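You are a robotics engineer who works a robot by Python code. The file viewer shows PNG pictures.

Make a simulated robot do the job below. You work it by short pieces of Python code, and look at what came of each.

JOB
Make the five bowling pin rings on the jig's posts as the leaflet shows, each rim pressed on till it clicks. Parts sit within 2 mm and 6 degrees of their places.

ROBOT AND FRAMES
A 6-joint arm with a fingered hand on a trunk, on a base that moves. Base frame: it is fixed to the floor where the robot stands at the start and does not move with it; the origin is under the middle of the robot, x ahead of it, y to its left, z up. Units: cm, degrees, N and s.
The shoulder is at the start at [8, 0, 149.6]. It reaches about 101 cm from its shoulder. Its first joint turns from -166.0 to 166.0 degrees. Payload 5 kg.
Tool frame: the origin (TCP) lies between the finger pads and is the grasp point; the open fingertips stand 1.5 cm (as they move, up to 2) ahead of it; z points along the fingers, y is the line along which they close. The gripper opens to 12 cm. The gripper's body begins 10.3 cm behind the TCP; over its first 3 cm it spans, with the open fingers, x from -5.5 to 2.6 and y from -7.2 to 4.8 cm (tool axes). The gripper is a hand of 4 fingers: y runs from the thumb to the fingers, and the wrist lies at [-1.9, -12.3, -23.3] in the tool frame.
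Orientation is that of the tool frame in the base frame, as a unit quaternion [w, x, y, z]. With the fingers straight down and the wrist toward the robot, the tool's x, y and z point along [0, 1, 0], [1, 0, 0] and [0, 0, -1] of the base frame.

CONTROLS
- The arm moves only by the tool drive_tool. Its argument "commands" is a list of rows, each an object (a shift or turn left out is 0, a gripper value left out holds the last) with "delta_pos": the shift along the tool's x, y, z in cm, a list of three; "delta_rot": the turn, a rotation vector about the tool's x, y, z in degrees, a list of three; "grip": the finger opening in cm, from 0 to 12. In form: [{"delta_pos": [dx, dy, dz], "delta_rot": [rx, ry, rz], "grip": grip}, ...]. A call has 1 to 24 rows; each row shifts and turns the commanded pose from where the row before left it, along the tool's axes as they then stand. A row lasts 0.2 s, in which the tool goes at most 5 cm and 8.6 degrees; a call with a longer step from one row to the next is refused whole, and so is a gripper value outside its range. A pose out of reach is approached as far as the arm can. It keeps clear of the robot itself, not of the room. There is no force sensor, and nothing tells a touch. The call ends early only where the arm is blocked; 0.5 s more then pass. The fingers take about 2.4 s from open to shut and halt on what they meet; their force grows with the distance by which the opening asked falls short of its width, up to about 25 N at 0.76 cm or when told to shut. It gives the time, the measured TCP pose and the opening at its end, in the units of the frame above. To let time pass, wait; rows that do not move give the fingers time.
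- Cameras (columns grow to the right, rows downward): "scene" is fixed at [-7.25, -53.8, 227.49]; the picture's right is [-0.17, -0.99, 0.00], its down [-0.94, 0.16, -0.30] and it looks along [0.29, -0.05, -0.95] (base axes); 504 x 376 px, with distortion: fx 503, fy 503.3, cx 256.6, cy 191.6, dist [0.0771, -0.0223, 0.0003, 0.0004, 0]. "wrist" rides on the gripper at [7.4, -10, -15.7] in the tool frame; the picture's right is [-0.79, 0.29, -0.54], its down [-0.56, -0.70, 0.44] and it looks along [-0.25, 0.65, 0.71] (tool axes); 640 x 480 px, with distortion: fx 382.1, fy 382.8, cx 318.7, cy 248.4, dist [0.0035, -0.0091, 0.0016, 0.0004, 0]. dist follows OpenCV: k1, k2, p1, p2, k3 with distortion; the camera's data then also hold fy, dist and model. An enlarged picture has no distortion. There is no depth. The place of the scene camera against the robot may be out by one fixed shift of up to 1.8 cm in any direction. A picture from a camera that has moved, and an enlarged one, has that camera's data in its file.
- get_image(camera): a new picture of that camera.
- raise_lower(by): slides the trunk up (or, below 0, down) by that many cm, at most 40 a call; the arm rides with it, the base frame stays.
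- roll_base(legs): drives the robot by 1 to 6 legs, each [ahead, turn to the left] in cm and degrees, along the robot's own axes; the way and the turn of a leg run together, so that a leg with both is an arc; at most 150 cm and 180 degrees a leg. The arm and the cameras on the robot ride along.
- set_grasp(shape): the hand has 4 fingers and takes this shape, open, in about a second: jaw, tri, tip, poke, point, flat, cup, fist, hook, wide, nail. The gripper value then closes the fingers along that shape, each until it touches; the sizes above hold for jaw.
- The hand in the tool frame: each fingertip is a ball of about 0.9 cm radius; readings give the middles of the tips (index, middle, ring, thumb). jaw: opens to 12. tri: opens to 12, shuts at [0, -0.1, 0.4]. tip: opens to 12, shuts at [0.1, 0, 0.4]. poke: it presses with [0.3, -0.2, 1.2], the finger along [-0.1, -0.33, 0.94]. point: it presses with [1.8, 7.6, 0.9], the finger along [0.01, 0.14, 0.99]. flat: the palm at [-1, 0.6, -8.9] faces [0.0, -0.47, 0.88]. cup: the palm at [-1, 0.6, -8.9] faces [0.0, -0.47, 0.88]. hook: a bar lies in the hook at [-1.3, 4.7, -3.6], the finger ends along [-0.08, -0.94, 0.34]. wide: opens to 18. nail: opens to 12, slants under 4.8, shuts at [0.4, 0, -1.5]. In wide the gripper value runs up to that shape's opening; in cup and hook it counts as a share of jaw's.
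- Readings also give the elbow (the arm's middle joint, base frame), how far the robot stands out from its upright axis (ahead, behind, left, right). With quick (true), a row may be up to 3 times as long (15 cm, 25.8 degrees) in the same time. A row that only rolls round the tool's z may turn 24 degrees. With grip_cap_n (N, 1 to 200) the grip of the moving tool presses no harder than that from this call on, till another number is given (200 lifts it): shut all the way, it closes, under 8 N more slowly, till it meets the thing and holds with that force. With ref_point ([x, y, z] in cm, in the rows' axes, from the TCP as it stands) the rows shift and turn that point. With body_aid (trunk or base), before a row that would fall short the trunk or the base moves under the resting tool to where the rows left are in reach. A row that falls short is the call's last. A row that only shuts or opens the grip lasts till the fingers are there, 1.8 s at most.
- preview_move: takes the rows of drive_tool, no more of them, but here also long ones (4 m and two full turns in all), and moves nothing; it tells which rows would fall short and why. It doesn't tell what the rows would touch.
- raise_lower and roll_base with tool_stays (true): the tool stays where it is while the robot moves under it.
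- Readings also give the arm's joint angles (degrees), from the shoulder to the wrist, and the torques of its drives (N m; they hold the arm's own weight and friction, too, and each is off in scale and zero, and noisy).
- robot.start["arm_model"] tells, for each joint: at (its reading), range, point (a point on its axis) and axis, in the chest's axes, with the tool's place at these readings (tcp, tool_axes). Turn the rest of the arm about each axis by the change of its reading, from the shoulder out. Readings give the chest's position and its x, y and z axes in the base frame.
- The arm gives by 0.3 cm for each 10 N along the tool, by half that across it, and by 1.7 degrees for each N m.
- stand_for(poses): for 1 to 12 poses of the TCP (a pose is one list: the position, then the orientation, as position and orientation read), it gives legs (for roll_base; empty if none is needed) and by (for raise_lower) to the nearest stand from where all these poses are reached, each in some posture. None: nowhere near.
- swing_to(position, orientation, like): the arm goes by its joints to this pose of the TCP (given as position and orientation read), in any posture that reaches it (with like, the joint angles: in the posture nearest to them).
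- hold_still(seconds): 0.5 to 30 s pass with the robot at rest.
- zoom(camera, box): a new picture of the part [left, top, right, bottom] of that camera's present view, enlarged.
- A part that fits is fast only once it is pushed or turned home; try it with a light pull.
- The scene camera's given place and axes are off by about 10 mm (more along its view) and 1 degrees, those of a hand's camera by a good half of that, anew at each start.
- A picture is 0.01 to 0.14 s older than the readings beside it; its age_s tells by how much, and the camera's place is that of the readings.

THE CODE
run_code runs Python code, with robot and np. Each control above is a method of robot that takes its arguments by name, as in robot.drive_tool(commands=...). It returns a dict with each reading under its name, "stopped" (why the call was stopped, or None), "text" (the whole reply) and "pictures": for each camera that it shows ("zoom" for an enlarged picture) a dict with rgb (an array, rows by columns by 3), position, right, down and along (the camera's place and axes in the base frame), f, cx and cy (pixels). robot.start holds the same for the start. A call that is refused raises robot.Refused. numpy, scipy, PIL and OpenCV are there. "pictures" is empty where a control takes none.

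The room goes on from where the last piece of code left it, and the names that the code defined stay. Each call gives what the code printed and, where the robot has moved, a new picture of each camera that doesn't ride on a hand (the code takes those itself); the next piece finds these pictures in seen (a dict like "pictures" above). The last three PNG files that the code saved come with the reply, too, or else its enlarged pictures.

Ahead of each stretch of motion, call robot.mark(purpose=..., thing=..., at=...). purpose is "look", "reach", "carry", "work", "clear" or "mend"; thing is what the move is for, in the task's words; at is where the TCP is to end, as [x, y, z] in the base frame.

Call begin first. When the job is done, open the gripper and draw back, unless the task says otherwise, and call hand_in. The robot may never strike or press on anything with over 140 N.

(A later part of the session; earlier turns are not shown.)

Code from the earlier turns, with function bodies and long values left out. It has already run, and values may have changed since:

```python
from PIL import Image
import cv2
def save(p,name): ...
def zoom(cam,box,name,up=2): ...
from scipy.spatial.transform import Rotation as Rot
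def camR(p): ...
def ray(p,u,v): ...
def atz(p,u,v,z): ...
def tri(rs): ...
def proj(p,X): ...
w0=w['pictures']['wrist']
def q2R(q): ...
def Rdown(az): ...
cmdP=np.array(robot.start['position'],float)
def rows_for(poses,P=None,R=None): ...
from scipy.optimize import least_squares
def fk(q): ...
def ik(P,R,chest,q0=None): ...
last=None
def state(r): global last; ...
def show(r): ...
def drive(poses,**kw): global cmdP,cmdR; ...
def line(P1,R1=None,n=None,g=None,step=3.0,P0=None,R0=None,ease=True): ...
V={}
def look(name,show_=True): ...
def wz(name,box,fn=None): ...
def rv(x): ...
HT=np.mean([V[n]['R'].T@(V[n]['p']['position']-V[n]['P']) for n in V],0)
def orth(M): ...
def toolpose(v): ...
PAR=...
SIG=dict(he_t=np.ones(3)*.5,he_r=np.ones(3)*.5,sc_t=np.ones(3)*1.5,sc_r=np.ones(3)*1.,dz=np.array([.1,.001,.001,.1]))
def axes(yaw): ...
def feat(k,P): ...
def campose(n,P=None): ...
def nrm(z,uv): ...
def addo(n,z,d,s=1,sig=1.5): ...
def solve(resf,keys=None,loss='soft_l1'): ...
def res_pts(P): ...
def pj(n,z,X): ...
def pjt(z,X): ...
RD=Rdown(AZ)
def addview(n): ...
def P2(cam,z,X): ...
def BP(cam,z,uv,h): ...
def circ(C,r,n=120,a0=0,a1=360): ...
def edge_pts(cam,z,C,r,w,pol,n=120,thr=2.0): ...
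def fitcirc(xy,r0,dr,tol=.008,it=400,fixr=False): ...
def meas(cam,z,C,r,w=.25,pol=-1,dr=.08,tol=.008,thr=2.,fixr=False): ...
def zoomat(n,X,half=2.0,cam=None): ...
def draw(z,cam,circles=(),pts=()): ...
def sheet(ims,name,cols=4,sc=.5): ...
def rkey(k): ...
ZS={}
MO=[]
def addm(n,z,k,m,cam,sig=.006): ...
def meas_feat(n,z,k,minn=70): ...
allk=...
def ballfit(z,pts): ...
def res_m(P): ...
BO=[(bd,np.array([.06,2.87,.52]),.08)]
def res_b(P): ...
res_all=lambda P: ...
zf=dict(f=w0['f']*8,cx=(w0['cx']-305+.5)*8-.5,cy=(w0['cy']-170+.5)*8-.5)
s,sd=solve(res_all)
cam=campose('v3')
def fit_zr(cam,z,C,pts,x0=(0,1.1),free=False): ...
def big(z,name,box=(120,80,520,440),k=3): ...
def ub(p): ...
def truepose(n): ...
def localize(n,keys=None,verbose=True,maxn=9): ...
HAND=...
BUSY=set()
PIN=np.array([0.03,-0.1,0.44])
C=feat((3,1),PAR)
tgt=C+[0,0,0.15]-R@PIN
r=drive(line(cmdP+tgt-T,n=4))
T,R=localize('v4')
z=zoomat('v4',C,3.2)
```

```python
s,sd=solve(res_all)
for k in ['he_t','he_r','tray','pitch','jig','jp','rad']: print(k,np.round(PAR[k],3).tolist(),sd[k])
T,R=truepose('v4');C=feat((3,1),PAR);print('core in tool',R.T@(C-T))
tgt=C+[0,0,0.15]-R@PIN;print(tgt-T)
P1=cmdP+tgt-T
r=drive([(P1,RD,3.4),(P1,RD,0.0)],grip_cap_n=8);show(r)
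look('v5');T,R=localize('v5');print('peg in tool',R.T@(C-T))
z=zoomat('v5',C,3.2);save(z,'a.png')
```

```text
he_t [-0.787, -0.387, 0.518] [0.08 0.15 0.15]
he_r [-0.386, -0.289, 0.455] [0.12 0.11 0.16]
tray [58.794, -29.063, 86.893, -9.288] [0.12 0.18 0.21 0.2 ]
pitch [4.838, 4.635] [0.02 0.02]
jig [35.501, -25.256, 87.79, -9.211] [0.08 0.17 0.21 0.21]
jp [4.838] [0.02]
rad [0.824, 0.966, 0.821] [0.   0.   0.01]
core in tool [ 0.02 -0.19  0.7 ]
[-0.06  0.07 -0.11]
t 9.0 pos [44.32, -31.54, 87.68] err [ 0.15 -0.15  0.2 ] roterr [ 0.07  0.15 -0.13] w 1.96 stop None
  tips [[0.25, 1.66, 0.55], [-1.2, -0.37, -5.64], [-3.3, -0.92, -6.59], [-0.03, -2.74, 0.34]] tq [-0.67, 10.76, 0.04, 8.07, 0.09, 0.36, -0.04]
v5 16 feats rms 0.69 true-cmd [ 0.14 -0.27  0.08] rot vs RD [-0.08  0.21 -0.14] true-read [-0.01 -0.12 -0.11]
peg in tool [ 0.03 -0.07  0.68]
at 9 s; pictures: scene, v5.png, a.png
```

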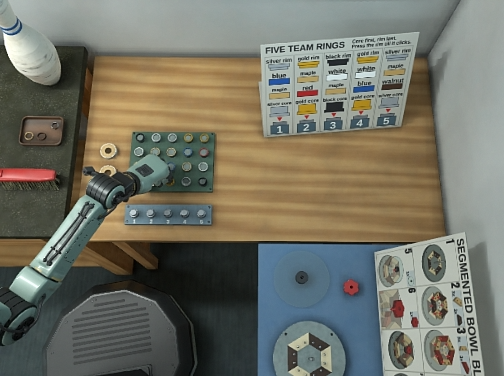

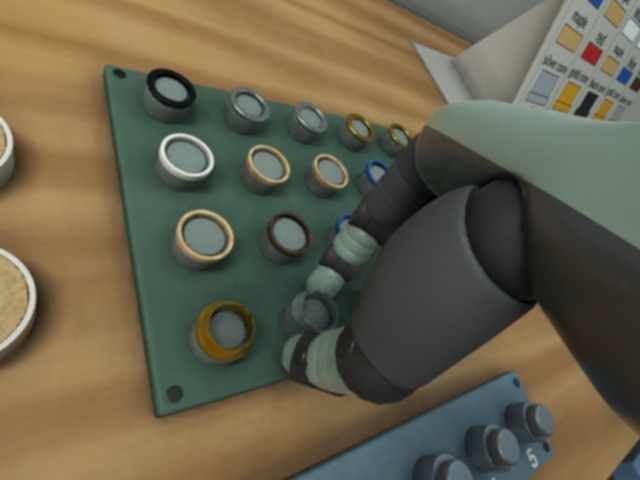

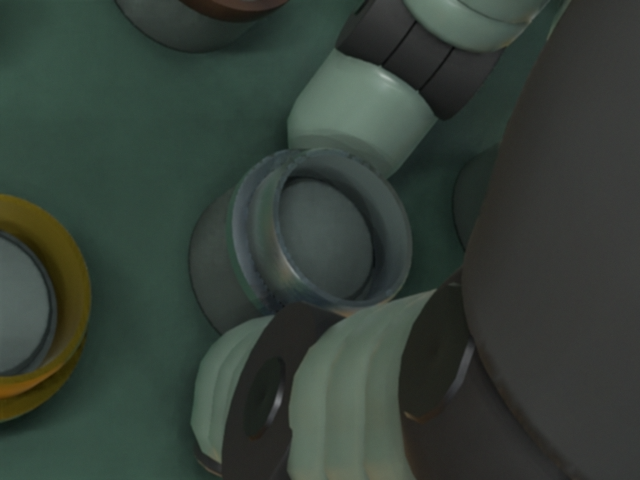

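```python
def drawball(im,z,Xt,r=.87,col=(255,0,0)):
    uv=pjt(z,Xt)[0];d=np.linalg.norm(np.array(Xt)-HT-PAR['he_t']);cv2.circle(im,(int(uv[0]*16),int(uv[1]*16)),int(16*r/d*z['f']),col,1,cv2.LINE_AA,4)
cam=campose('v5');z=zoomat('v5',C,2.6)
z2=dict(z);z2['rgb']=np.clip(z['rgb']*1.5,0,255).astype(np.uint8)
im=draw(z2,cam,[(C+[0,0,.62],1.08,(255,255,0)),(C+[0,0,.03],1.32,(0,255,0))])
for i in(0,3): drawball(im,z,last['fingertips'][i])
Image.fromarray(cv2.resize(im,None,fx=2,fy=2,interpolation=cv2.INTER_CUBIC)).save('a.png')
print(last['text'])
zs=zoomat('S',T,4);save(zs,'b.png')
```

```text
time_s: 9.0
position: [44.32, -31.54, 87.68]
orientation: [-0.001, 0.939, 0.343, 0.001]
width: 1.96
shape: tip
fingertips: [[0.25, 1.66, 0.55], [-1.2, -0.37, -5.64], [-3.3, -0.92, -6.59], [-0.03, -2.74, 0.34]]
joint angles: [41.2, -3.3, 0.0, 96.9, -6.0, -57.0, 10.3]
joint torques: [-0.67, 10.76, 0.04, 8.07, 0.09, 0.36, -0.04]
elbow: [8.86, -0.97, 112.75]
joints allow a turn about the tool's z of: [160.0, -180.0]
trunk travel left (down, up): [-81.5, 2.5]
robot x, y, heading: [-0.0, -0.07, -0.0]
stands out: [49.3, 29.6, 33.8, 38.4]
chest position: [0.08, -0.03, 153.57]
chest axes: [[1.0, 0.0, 0.0001], [0.0, 1.0, 0.0001], [-0.0001, -0.0001, 1.0]]
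at 9 s; pictures: a.png, b.png
```

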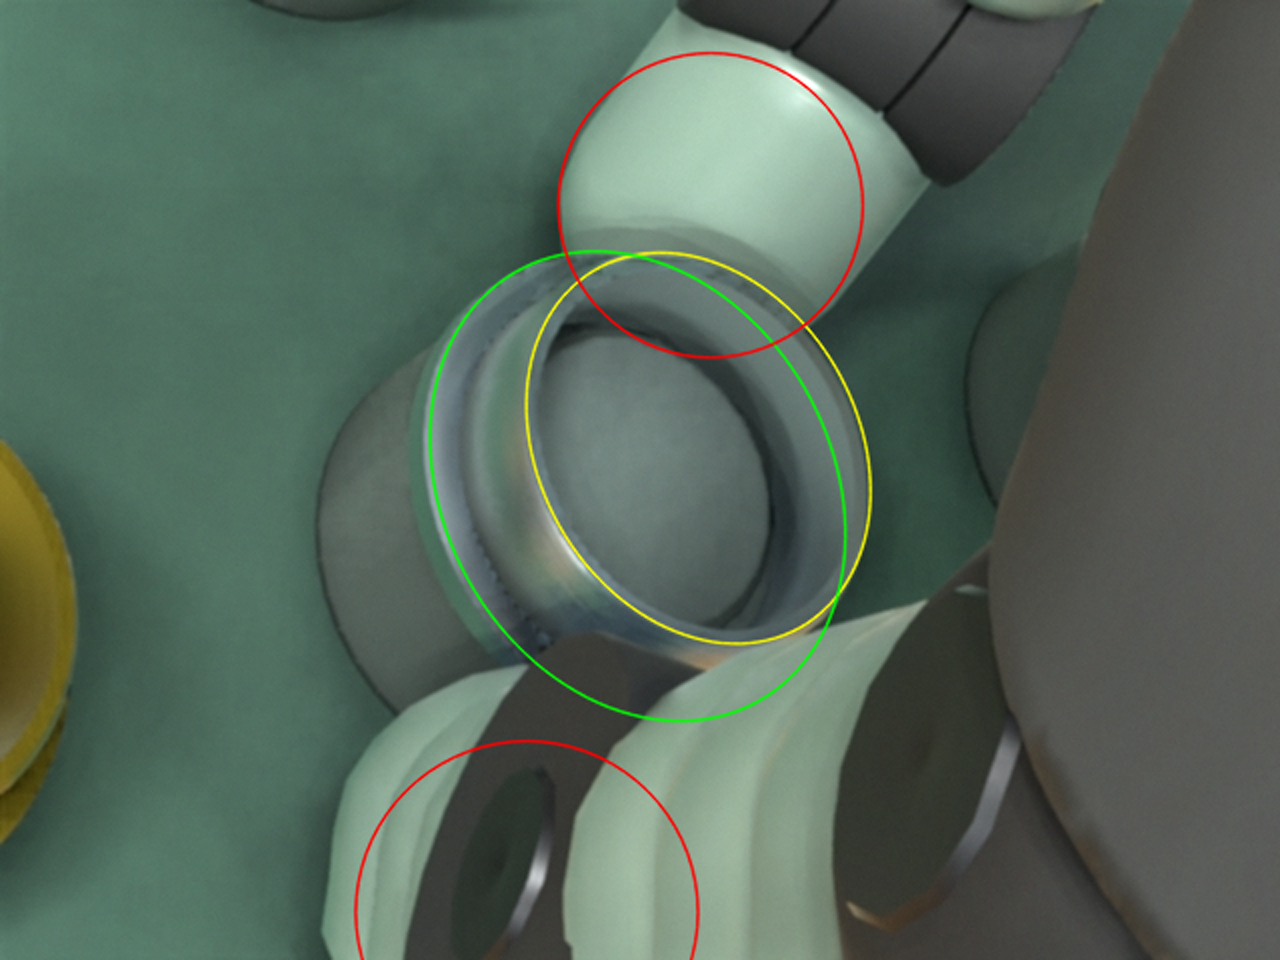

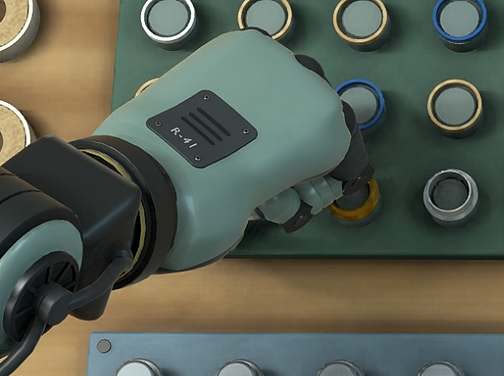

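```python
for k in SIG:
    if k.startswith('t_'): SIG[k]=np.ones(3)*.07
zt=zoomat('v5',C,2.6)
def res_c(P):
    T,R=V['v5']['tp'];T=T+P['t_v5'];R=R@rv(P['r_v5'])
    c=R.T@(feat((3,1),P)-T)
    return np.array([(c[1]+.54)/.07,(np.linalg.norm(np.array([.06,2.87,.52])-HT-P['he_t'])-22.7)/.5])
res_all=lambda P:np.r_[res_m(P),res_b(P),res_c(P)]
s,sd=solve(res_all)
for k in PAR:
    if k[0] not in 'sj' or k in('jig','jp','sTL'): print(k,np.round(PAR[k],3).tolist(),sd[k])
print(res_b(PAR),res_c(PAR),s.cost)
T,R=truepose('v5');C=feat((3,1),PAR);print('peg in tool',R.T@(C-T))
```

```text
he_t [-0.664, -0.75, 0.171] [0.08 0.07 0.09]
he_r [-0.332, -0.336, 0.491] [0.13 0.12 0.18]
tray [58.526, -28.588, 87.447, -9.284] [0.07 0.09 0.11 0.23]
pitch [4.794, 4.596] [0.02 0.02]
jig [35.43, -24.816, 88.331, -9.179] [0.08 0.1  0.11 0.25]
jp [4.794] [0.02]
sTL [60.762, -26.731, 86.099] [0.08 0.09 0.12]
dz [0.002, -0.0, 0.0, -0.004] [0.01 0.   0.   0.01]
t_v1 [0.066, 0.046, -0.04] [0.06 0.06 0.05]
r_v1 [-0.061, 0.04, 0.046] [0.08 0.06 0.05]
t_v2 [-0.007, -0.022, -0.024] [0.03 0.03 0.04]
r_v2 [0.076, -0.029, -0.088] [0.06 0.06 0.05]
t_v3 [-0.008, -0.0, 0.029] [0.03 0.03 0.03]
r_v3 [0.093, -0.002, 0.025] [0.06 0.05 0.05]
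rad [0.817, 0.957, 0.814] [0.   0.   0.01]
t_v4 [-0.029, 0.068, 0.077] [0.04 0.04 0.04]
r_v4 [-0.075, -0.05, 0.036] [0.06 0.06 0.05]
t_v5 [-0.022, -0.093, -0.04] [0.04 0.04 0.04]
r_v5 [-0.033, 0.067, -0.013] [0.06 0.05 0.05]
[-0.04 -0.38  0.15  0.84 -0.21 -0.22] [ 0.43 -1.37] 38.4024896795504
peg in tool [ 0.23 -0.51  0.2 ]
at 9 s; pictures: 131_zoom.png
```

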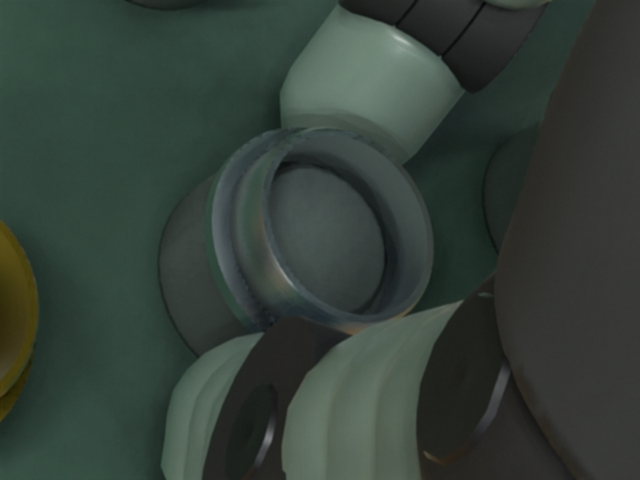

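```python
def res_p(P): return np.r_[(P['pitch']-[4.8,4.6])/.004,(P['jp']-4.8)/.004]
res_all=lambda P:np.r_[res_m(P),res_b(P),res_c(P),res_p(P)]
s,sd=solve(res_all)
T,R=truepose('v5');C=feat((3,1),PAR);print('peg in tool',R.T@(C-T),PAR['he_t'],C)
PIN=np.array([0.05,-0.13,0.44])
tgt=C+[0,0,0.12]-R@PIN;print(tgt-T)
robot.mark(purpose='mend',thing='silver core',at=[float(x) for x in tgt])
P1=cmdP+tgt-T+[0,0,.05]
r=drive([(cmdP,RD,3.7),(P1,RD,3.7),(P1,RD,3.7)]);show(r)
look('v6',False);T,R=localize('v6');print('peg in tool',R.T@(C-T))
z=zoomat('v6',C,3.2);save(z,'a.png')
```

```text
peg in tool [ 0.22 -0.5   0.21] [-0.66 -0.75  0.17] [ 44.14 -31.1   87.43]
[-0.11  0.4   0.35]
t 10.7 pos [44.12, -31.16, 87.79] err [ 0.06 -0.16 -0.09] roterr [ 0.22  0.08 -0.13] w 3.62 stop None
  tips [[0.03, 2.68, 0.56], [-1.17, -0.51, -5.68], [-3.24, -0.77, -6.55], [-0.01, -2.8, 0.21]] tq [-0.19, 12.93, 0.53, 9.51, -0.07, 1.17, 0.02]
v6 13 feats rms 0.4 true-cmd [ 0.14 -0.15 -0.08] rot vs RD [ 0.21  0.16 -0.13] true-read [0.09 0.01 0.01]
peg in tool [-0.02 -0.07  0.37]
at 11 s; pictures: scene, a.png
```

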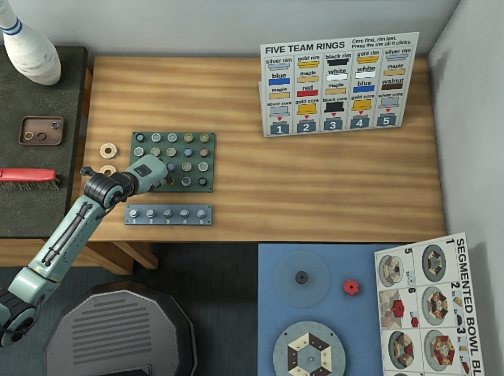

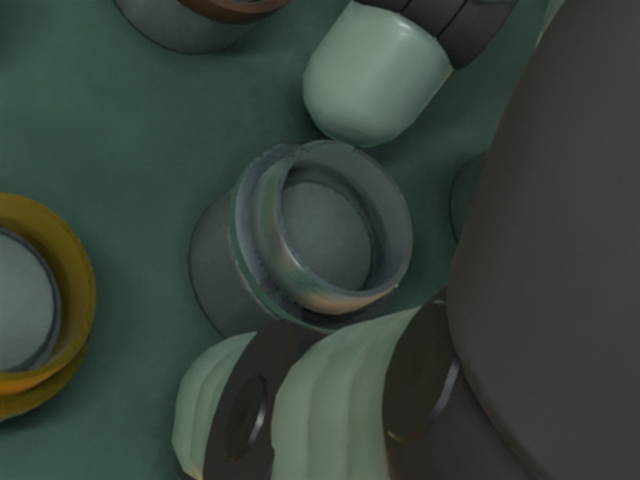

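```python
P1=cmdP+[0,0,.2]
r=drive([(P1,RD,3.2),(P1,RD,0.0)],grip_cap_n=8);show(r)
look('v7',False);T,R=localize('v7');print('peg in tool',R.T@(C-T))
z=zoomat('v7',C,2.6);cam=campose('v7')
z2=dict(z);z2['rgb']=np.clip(z['rgb']*1.5,0,255).astype(np.uint8)
im=draw(z2,cam,[(C+[0,0,.62],1.075,(255,255,0)),(C+[0,0,.03],1.32,(0,255,0))])
for i in(0,3): drawball(im,z,last['fingertips'][i],.9)
Image.fromarray(cv2.resize(im,None,fx=1.5,fy=1.5,interpolation=cv2.INTER_CUBIC)).save('a.png')
```

```text
t 12.5 pos [44.12, -31.11, 88.17] err [ 0.06 -0.11  0.09] roterr [ 0.07  0.15 -0.13] w 2.41 stop None
  tips [[0.06, 1.92, 0.43], [-1.15, -0.5, -6.28], [-3.29, -0.77, -7.25], [-0.01, -1.92, 0.26]] tq [-0.23, 12.13, 0.46, 7.85, -0.25, 1.02, 0.02]
v7 14 feats rms 0.42 true-cmd [ 0.06 -0.16  0.11] rot vs RD [ 0.09  0.16 -0.13] true-read [-0.   -0.05  0.02]
peg in tool [ 0.05 -0.02  0.77]
at 12 s; pictures: scene, a.png
```

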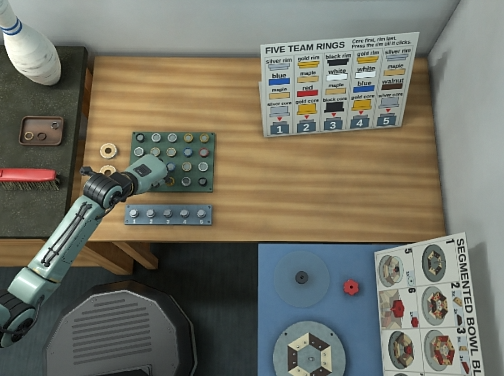

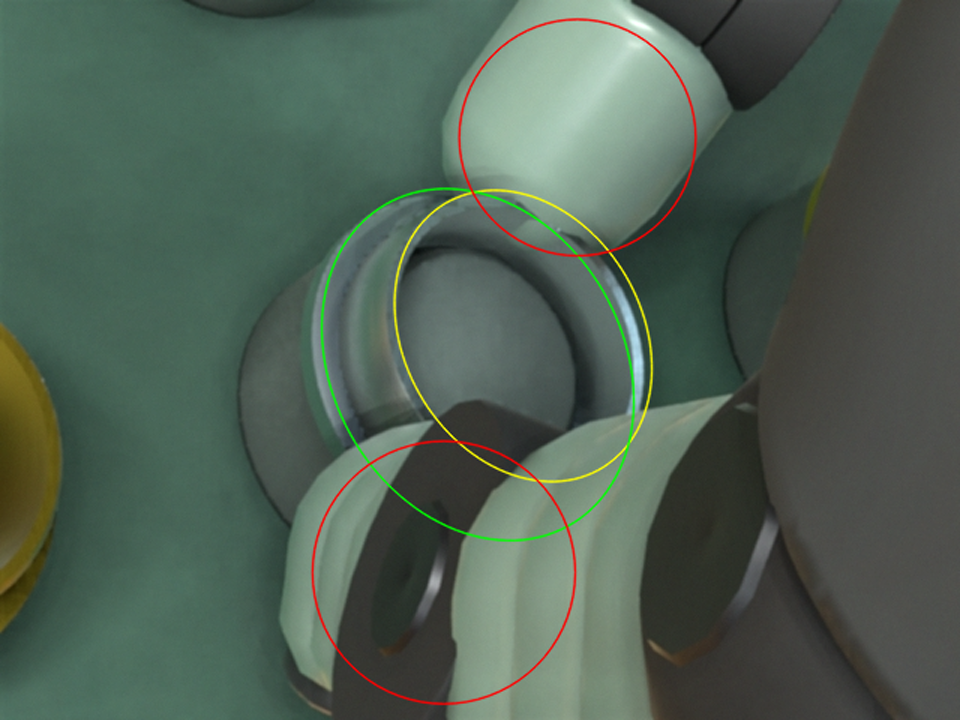

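```python
post=feat(('p',1),PAR);print(post)
robot.mark(purpose='carry',thing='silver core',at=[float(post[0]),float(post[1]),88.6])
r=drive(line(cmdP+[0,0,2.2],n=3));show(r)
look('v8',False);T,R=localize('v8')
Ch=T+R@np.array([0.05,-0.02,0.77])
z=zoomat('v8',Ch,2.6);cam=campose('v8')
z2=dict(z);z2['rgb']=np.clip(z['rgb']*1.5,0,255).astype(np.uint8)
im=draw(z2,cam,[(Ch+[0,0,.62],1.075,(255,255,0)),(Ch+[0,0,.03],1.32,(0,255,0))])
Image.fromarray(cv2.resize(im,None,fx=2,fy=2,interpolation=cv2.INTER_CUBIC)).save('a.png')
```

```text
[ 35.42 -24.82  88.32]
t 13.6 pos [44.04, -31.14, 90.1] err [-0.02 -0.14 -0.18] roterr [ 0.22  0.08 -0.13] w 1.32 stop None
  tips [[0.22, 1.78, 0.52], [-1.14, -0.52, -5.52], [-3.26, -0.89, -6.57], [0.0, -1.67, 0.41]] tq [0.05, 13.14, 0.23, 9.68, -0.1, 1.11, 0.04]
v8 16 feats rms 0.51 true-cmd [ 0.03 -0.15 -0.08] rot vs RD [ 0.16  0.22 -0.15] true-read [ 0.06 -0.01  0.1 ]
at 14 s; pictures: scene, a.png
```

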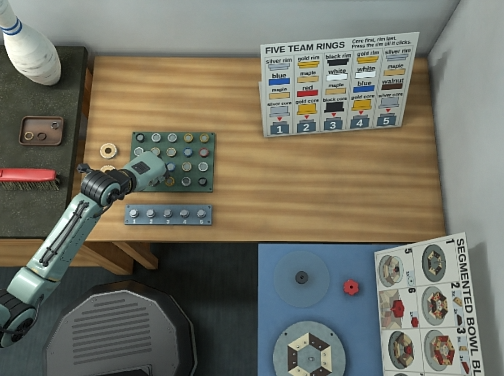

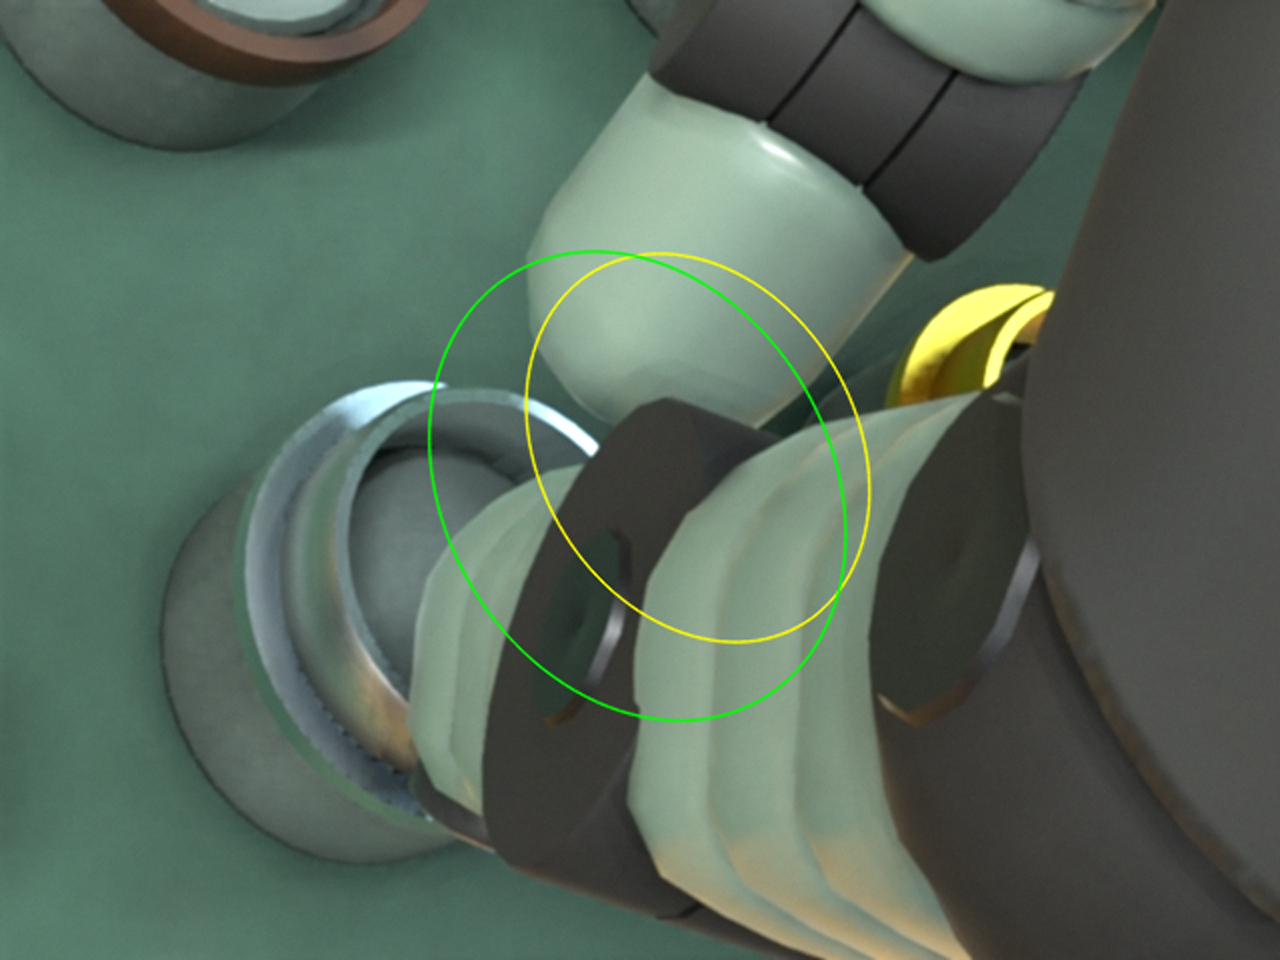

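```python
import os
print(sorted(os.listdir('.'))[-30:])
print([k for k in ZS if k[0] in('v5','v7')])
zt=robot.zoom(camera='wrist',box=[265,255,372,335])['pictures']['zoom']
im=np.clip(zt['rgb']*1.5,0,255).astype(np.uint8)
drawball(im,zt,[0.1,0.9,0.45],.9)
Image.fromarray(cv2.resize(im,None,fx=2,fy=2,interpolation=cv2.INTER_CUBIC)).save('a.png')
print({k:v for k,v in zt.items() if k in('f','cx','cy')})
for n in('v5','v7'):
    if (n,(3,1)) in ZS: Image.fromarray(cv2.resize(np.clip(ZS[n,(3,1)]['rgb']*1.6,0,255).astype(np.uint8),None,fx=2,fy=2,interpolation=cv2.INTER_CUBIC)).save(n+'.png')
```

```text
['.link', '.mark', '.new', '.shown', 'a.png', 'b.png', 'c.png', 'corner.png', 'jigA.png', 'now.json', 'pics', 'printed.txt', 'trayA.png', 'trayB.png', 'v1.png', 'v2.png', 'v3.png', 'v4.png', 'v5.png', 'w0.png', 'z1.png', 'z2.png']
[('v5', (0, 0)), ('v5', (0, 1)), ('v5', (0, 2)), ('v5', (0, 3)), ('v5', (0, 4)), ('v5', (1, 0)), ('v5', (1, 1)), ('v5', (1, 2)), ('v5', (2, 0)), ('v5', (2, 1)), ('v5', (3, 0)), ('v5', (3, 1)), ('v5', ('p', 4)), ('v5', ('p', 5)), ('v5', 'sTL'), ('v5', 'sTR'), ('v5', 'sBL'), ('v5', 'jTR'), ('v5', 'jBR'), ('v7', (0, 0)), ('v7', (0, 1)), ('v7', (0, 2)), ('v7', (0, 3)), ('v7', (0, 4)), ('v7', (1, 0)), ('v7', (1, 1)), ('v7', (1, 2)), ('v7', (2, 0)), ('v7', (2, 1)), ('v7', (3, 0)), ('v7', (3, 1)), ('v7', ('p', 4)), ('v7', ('p', 5)), ('v7', 'sTL'), ('v7', 'sTR'), ('v7', 'sBL'), ('v7', 'jTR'), ('v7', 'jBR')]
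{'f': 2284.3, 'cx': 321.2, 'cy': -37.8}
at 14 s; pictures: a.png, v5.png, v7.png
```

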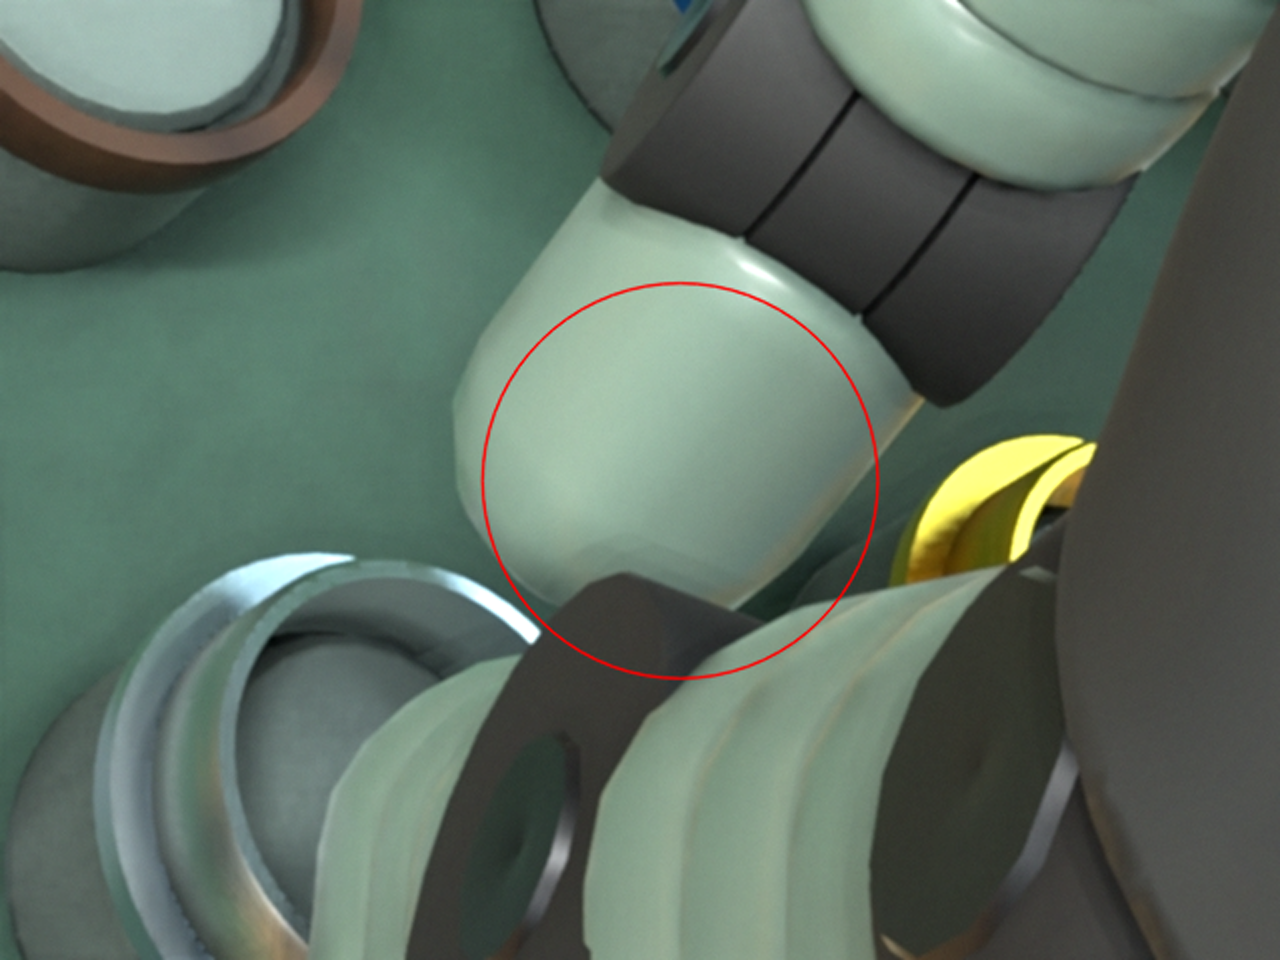

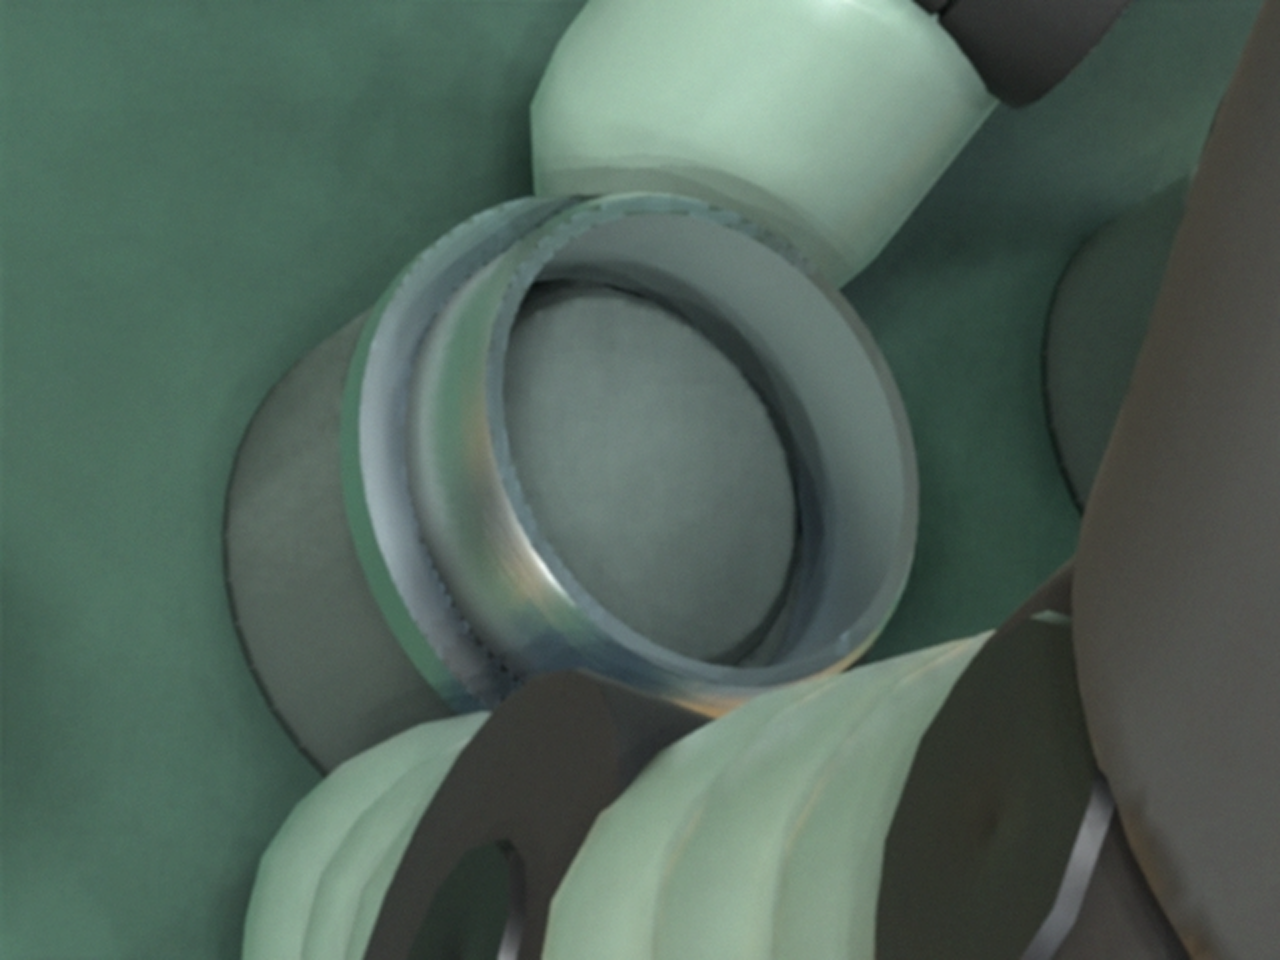

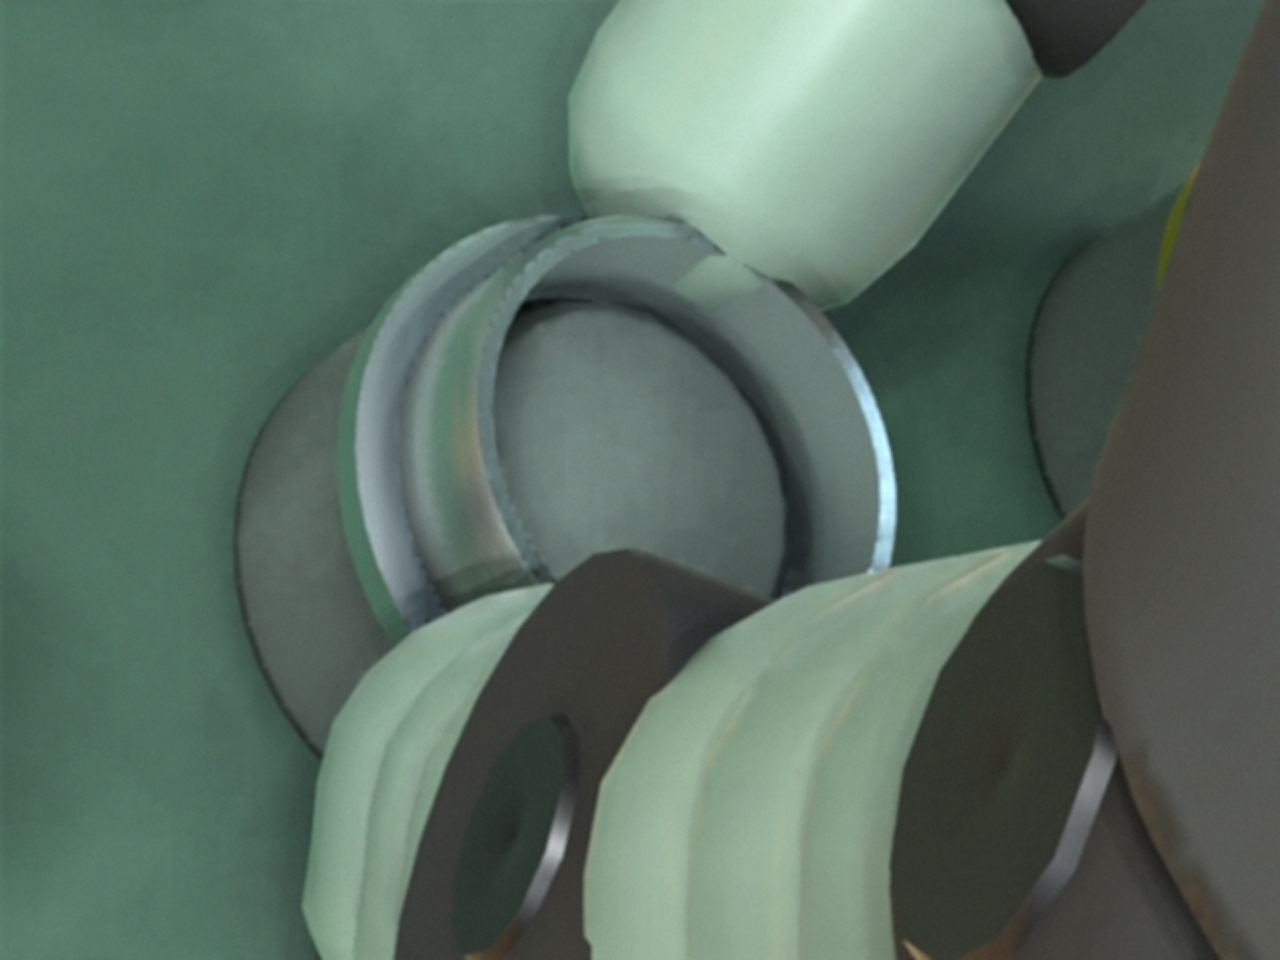

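```python
for n,uvb,pts in (('v7',(755,135),[(484,400),(896,490),(620,215),(840,345),(530,560)]),('v5',(722,140),[(486,400),(919,485),(645,192),(745,690),(560,600)])):
    cam=campose(n);z=ZS[n,(3,1)];C=feat((3,1),PAR);T,R=truepose(n)
    xy=BP(cam,z,np.array(pts)/2-.25,C[2]+.61)
    s=least_squares(lambda x:np.linalg.norm(xy[:,:2]-x[:2],axis=1)-1.07,C[:2]);Cc=np.r_[s.x,C[2]];print(n,'core-peg in tool',R.T@(Cc-C),s.fun)
    for h in (-.6,-.4,-.2,0,.2,.4,.6,.8):
        B=BP(cam,z,np.array([uvb])/2-.25,C[2]+h)[0];print('  h',h,'ball rel core (tool axes)',R.T@(B-Cc),'ball in tool',R.T@(B-T))
    if n=='v7':
        for uv in [(712,255),(718,310),(675,285),(765,283)]:
            for h in np.arange(.8,0,-.01):
                B=BP(cam,z,np.array([uv])/2-.25,C[2]+h)[0]
                if np.linalg.norm(B[:2]-Cc[:2])>.98: print(uv,round(h,2),R.T@(B-Cc));break
```

```text
v7 core-peg in tool [ 0.03 -0.07  0.  ] [-0.03 -0.01  0.02 -0.04 -0.02]
  h -0.6 ball rel core (tool axes) [-0.28  2.57  0.6 ] ball in tool [-0.2   2.48  1.36]
  h -0.4 ball rel core (tool axes) [-0.19  2.41  0.4 ] ball in tool [-0.11  2.32  1.16]
  h -0.2 ball rel core (tool axes) [-0.11  2.25  0.2 ] ball in tool [-0.03  2.16  0.96]
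  h 0 ball rel core (tool axes) [-0.03  2.1  -0.  ] ball in tool [0.05 2.   0.76]
  h 0.2 ball rel core (tool axes) [ 0.06  1.94 -0.2 ] ball in tool [0.14 1.85 0.57]
  h 0.4 ball rel core (tool axes) [ 0.14  1.78 -0.4 ] ball in tool [0.22 1.69 0.37]
  h 0.6 ball rel core (tool axes) [ 0.22  1.62 -0.6 ] ball in tool [0.3  1.53 0.17]
  h 0.8 ball rel core (tool axes) [ 0.31  1.47 -0.8 ] ball in tool [ 0.39  1.38 -0.03]
(712, 255) 0.56 [ 0.21  0.96 -0.56]
(718, 310) 0.21 [-0.06  0.98 -0.21]
(675, 285) 0.21 [ 0.18  0.96 -0.21]
(765, 283) 0.57 [-0.08  0.98 -0.57]
v5 core-peg in tool [ 0.01 -0.04  0.  ] [-0.01  0.01  0.02  0.    0.02]
  h -0.6 ball rel core (tool axes) [-0.11  2.27  0.6 ] ball in tool [0.13 1.73 0.81]
  h -0.4 ball rel core (tool axes) [-0.03  2.12  0.4 ] ball in tool [0.21 1.58 0.61]
  h -0.2 ball rel core (tool axes) [0.06 1.96 0.2 ] ball in tool [0.29 1.42 0.41]
  h 0 ball rel core (tool axes) [0.14 1.81 0.  ] ball in tool [0.38 1.27 0.21]
  h 0.2 ball rel core (tool axes) [ 0.22  1.66 -0.2 ] ball in tool [0.46 1.12 0.01]
  h 0.4 ball rel core (tool axes) [ 0.3  1.5 -0.4] ball in tool [ 0.54  0.96 -0.19]
  h 0.6 ball rel core (tool axes) [ 0.39  1.35 -0.6 ] ball in tool [ 0.62  0.81 -0.39]
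  h 0.8 ball rel core (tool axes) [ 0.47  1.2  -0.8 ] ball in tool [ 0.7   0.66 -0.59]
at 14 s; pictures: none, as the robot has not moved
```

```python
C=feat((3,1),PAR)
PIN=np.array([0.08,-0.08,0.46])
tgt=C-RD@PIN
robot.mark(purpose='mend',thing='silver core',at=[float(x) for x in tgt])
P1=tgt-np.array([0.13,-0.22,0.02])
r=drive([(cmdP,RD,3.7)]+line(P1,n=3));show(r)
look('v9',False);T,R=localize('v9');print('peg in tool',R.T@(C-T))
```

```text
t 16.0 pos [44.15, -31.03, 87.99] err [ 0.15 -0.03  0.12] roterr [ 0.22  0.08 -0.13] w 3.56 stop None
  tips [[0.15, 2.69, 0.46], [-1.2, -0.37, -5.55], [-3.26, -0.89, -6.57], [0.04, -2.92, 0.44]] tq [-0.52, 12.23, 1.09, 10.87, -0.19, 1.24, 0.12]
v9 13 feats rms 0.59 true-cmd [ 0.14 -0.05  0.02] rot vs RD [ 0.23  0.19 -0.14] true-read [-0.01 -0.02 -0.11]
peg in tool [-0.04  0.05  0.46]
at 16 s; pictures: scene, 220_zoom.png, 221_zoom.png, 222_zoom.png
```

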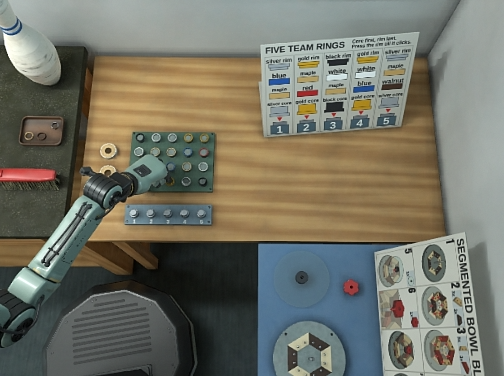

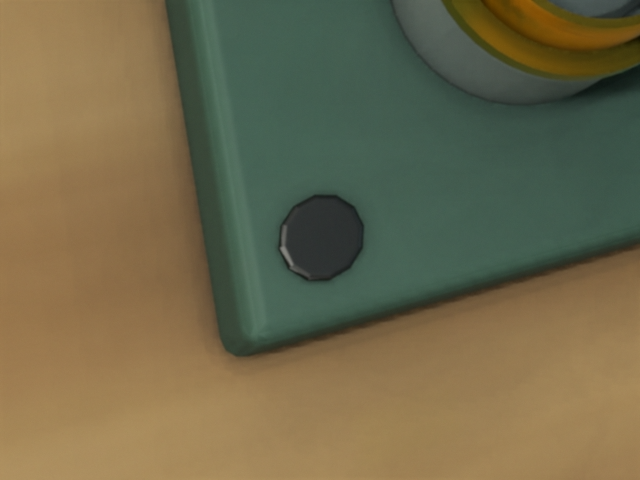

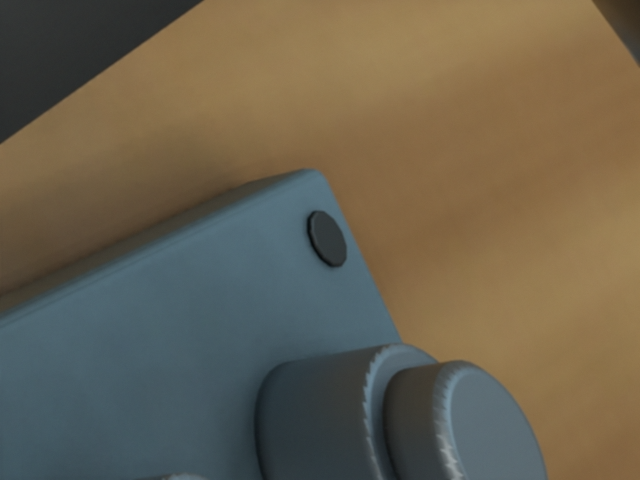

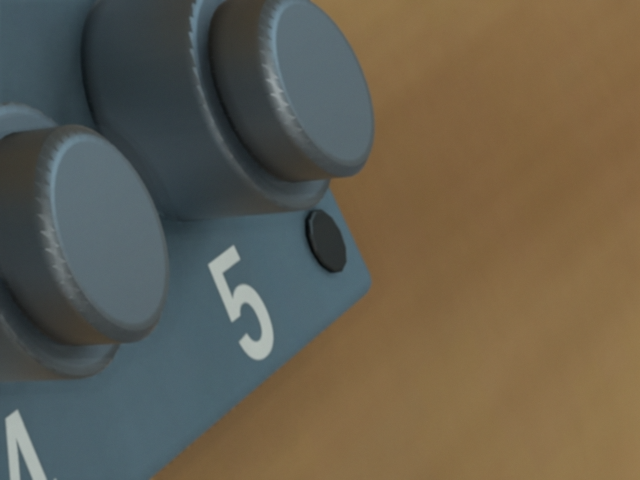

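```python
def inhand(n,Ct,circs,name='a',half=2.4,balls=True,k=2):
    T,R=truepose(n);cam=campose(n);Ch=T+R@np.array(Ct)
    z=zoomat(n,Ch,half);V[n]['zh']=z
    z2=dict(z);z2['rgb']=np.clip(z['rgb']*1.5,0,255).astype(np.uint8)
    im=draw(z2,cam,[(Ch+[0,0,h],r_,(255,255,0)) for h,r_ in circs])
    if balls:
        for i in(0,3): drawball(im,z,last['fingertips'][i],.9)
    Image.fromarray(cv2.resize(im,None,fx=k,fy=k,interpolation=cv2.INTER_CUBIC)).save(name+'.png');return z
P1=cmdP+(C-RD@PIN-T)*[1,1,0]
r=drive([(P1,RD,3.2),(P1,RD,0.0)],grip_cap_n=5);show(r)
look('v10',False);T,R=localize('v10');print('peg in tool',R.T@(C-T))
z=inhand('v10',R.T@(C-T),[(.61,1.07),(.01,1.31)])
```

```text
t 17.3 pos [43.93, -31.3, 87.89] err [-0.07 -0.13  0.02] roterr [ 0.22  0.08 -0.13] w 2.45 stop None
  tips [[0.06, 1.87, 0.51], [-1.31, -0.41, -5.98], [-3.22, -0.79, -6.81], [-0.06, -2.07, 0.27]] tq [-0.5, 12.48, 0.64, 9.58, -0.09, 0.9, -0.04]
v10 14 feats rms 0.22 true-cmd [ 0.1  -0.03  0.  ] rot vs RD [ 0.18  0.17 -0.13] true-read [ 0.17  0.1  -0.02]
peg in tool [ 0.09 -0.04  0.44]
at 17 s; pictures: scene, a.png
```

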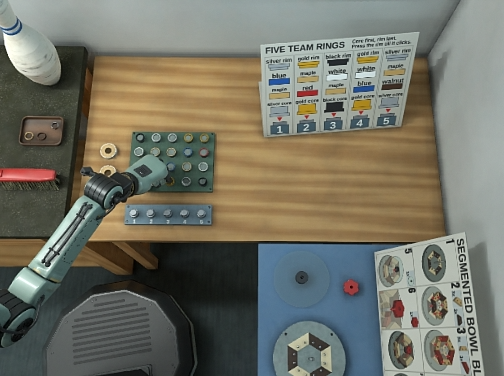

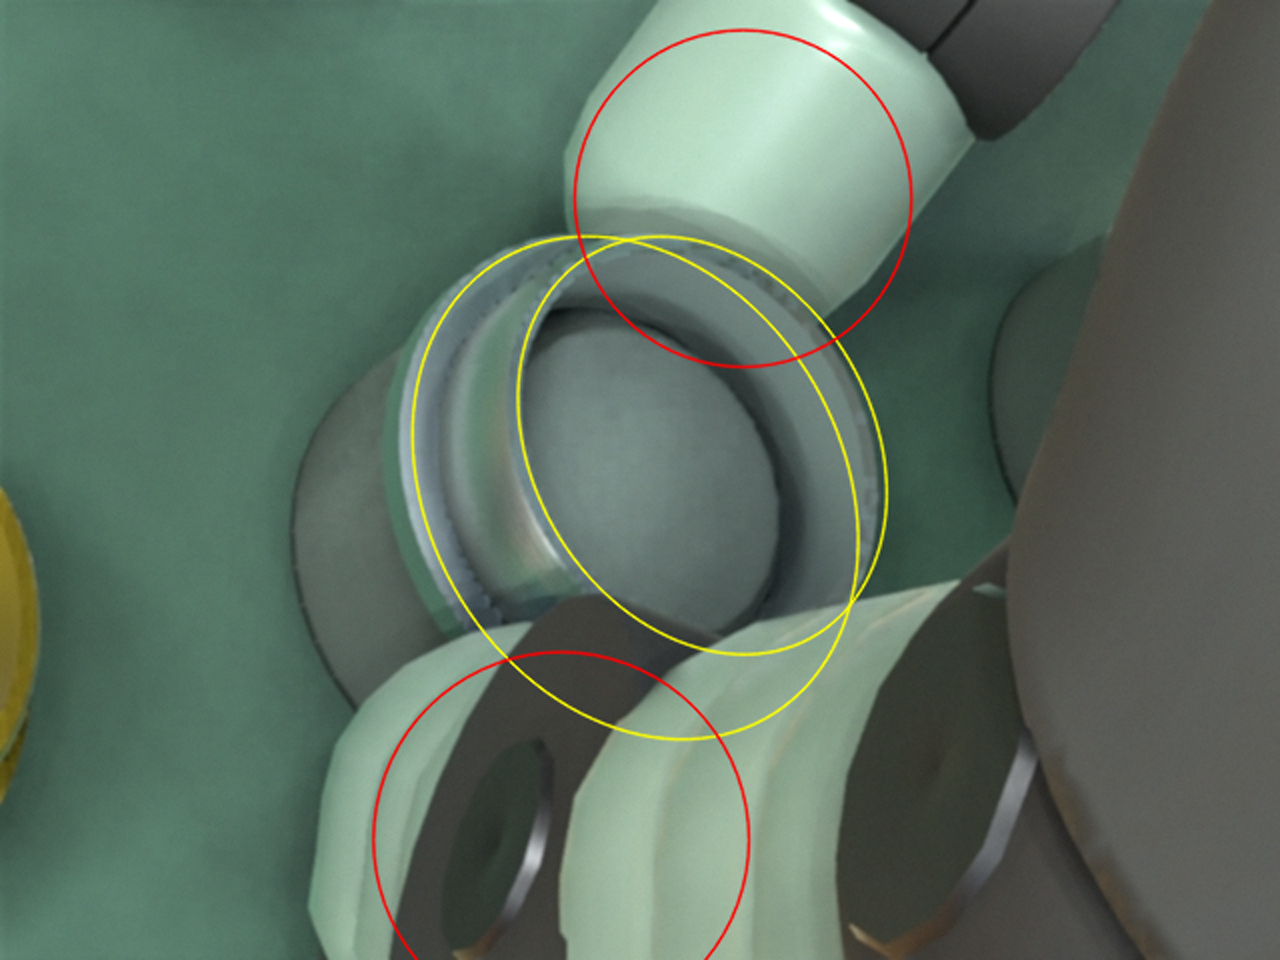

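```python
robot.mark(purpose='carry',thing='silver core',at=[float(post[0]),float(post[1]),88.6])
r=drive(line(cmdP+[0,0,0.9],n=3));show(r)
look('v11',False);T,R=localize('v11');print('peg in tool',R.T@(C-T))
z=inhand('v11',[.11,-.08,.44],[(.61,1.07),(.01,1.31)],balls=False)
```

```text
t 18.2 pos [44.05, -31.23, 88.61] err [ 0.05 -0.06 -0.16] roterr [ 0.22  0.08 -0.13] w 2.27 stop None
  tips [[0.18, 1.7, 0.5], [-1.19, -0.29, -6.66], [-3.35, -0.57, -7.57], [0.0, -1.86, 0.32]] tq [-0.34, 12.98, 0.61, 10.65, -0.13, 1.02, 0.05]
v11 15 feats rms 0.35 true-cmd [ 0.12 -0.08 -0.1 ] rot vs RD [ 0.16  0.21 -0.14] true-read [ 0.07 -0.02  0.05]
peg in tool [ 0.11 -0.09  1.24]
at 18 s; pictures: scene, a.png
```

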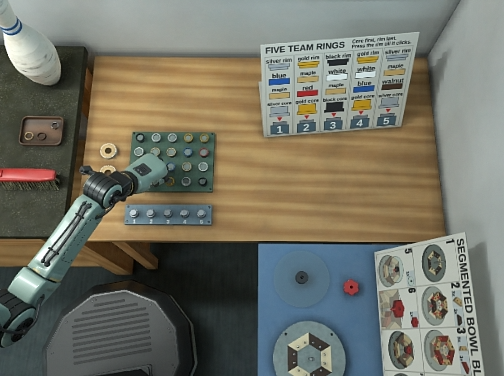

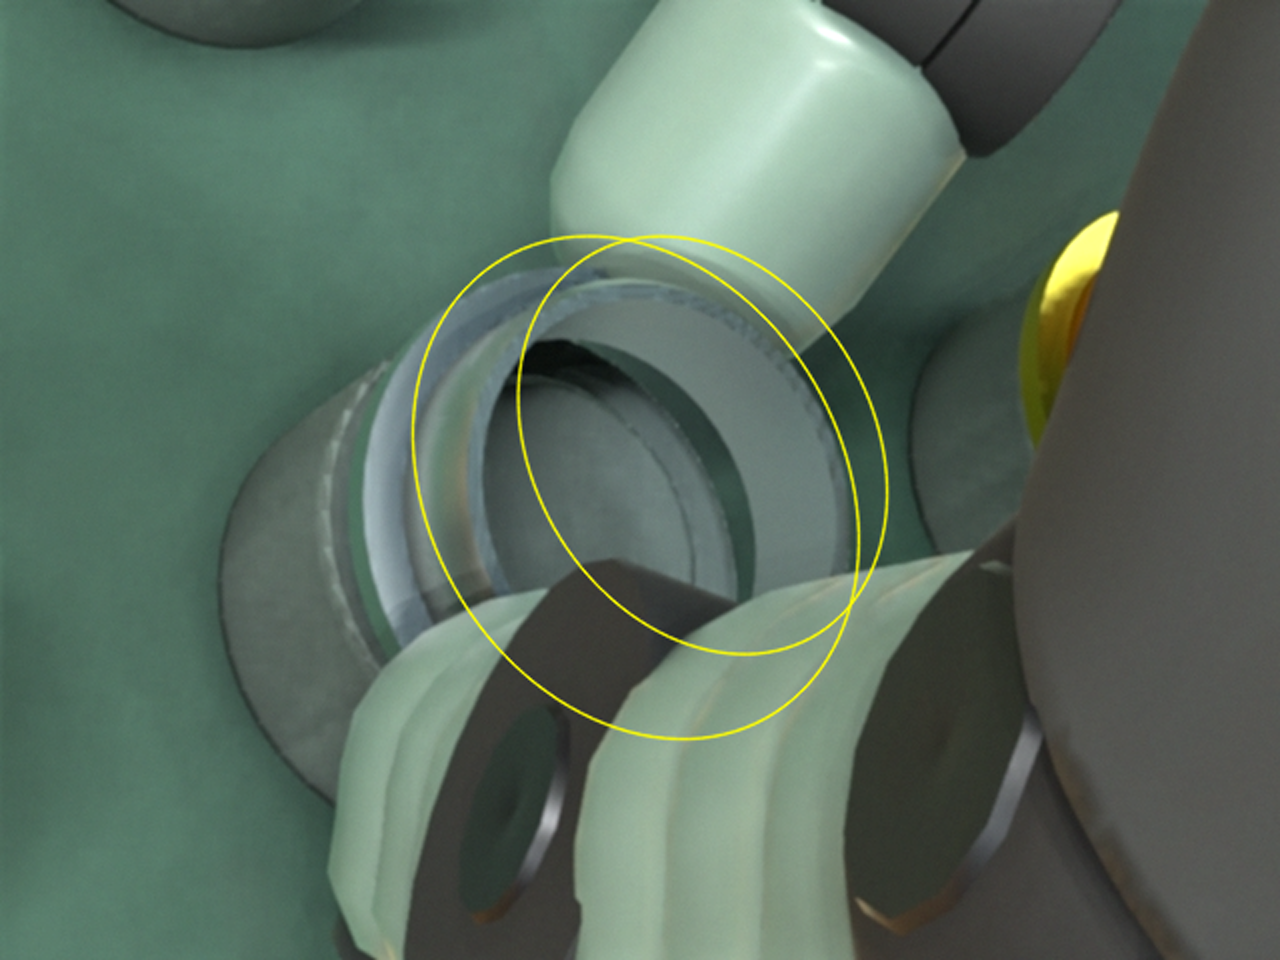

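```python
z=inhand('v11',[.11,-.1,.7],[],balls=False,half=1.75)
print(z['f'],z['cx'],z['cy'])
zc=ZS['v9',(3,1)];Image.fromarray(cv2.resize(np.clip(zc['rgb']*1.5,0,255).astype(np.uint8),None,fx=2,fy=2,interpolation=cv2.INTER_CUBIC)).save('b.png')
```

```text
2293.4 349.7 -137.7
at 18 s; pictures: a.png, b.png
```

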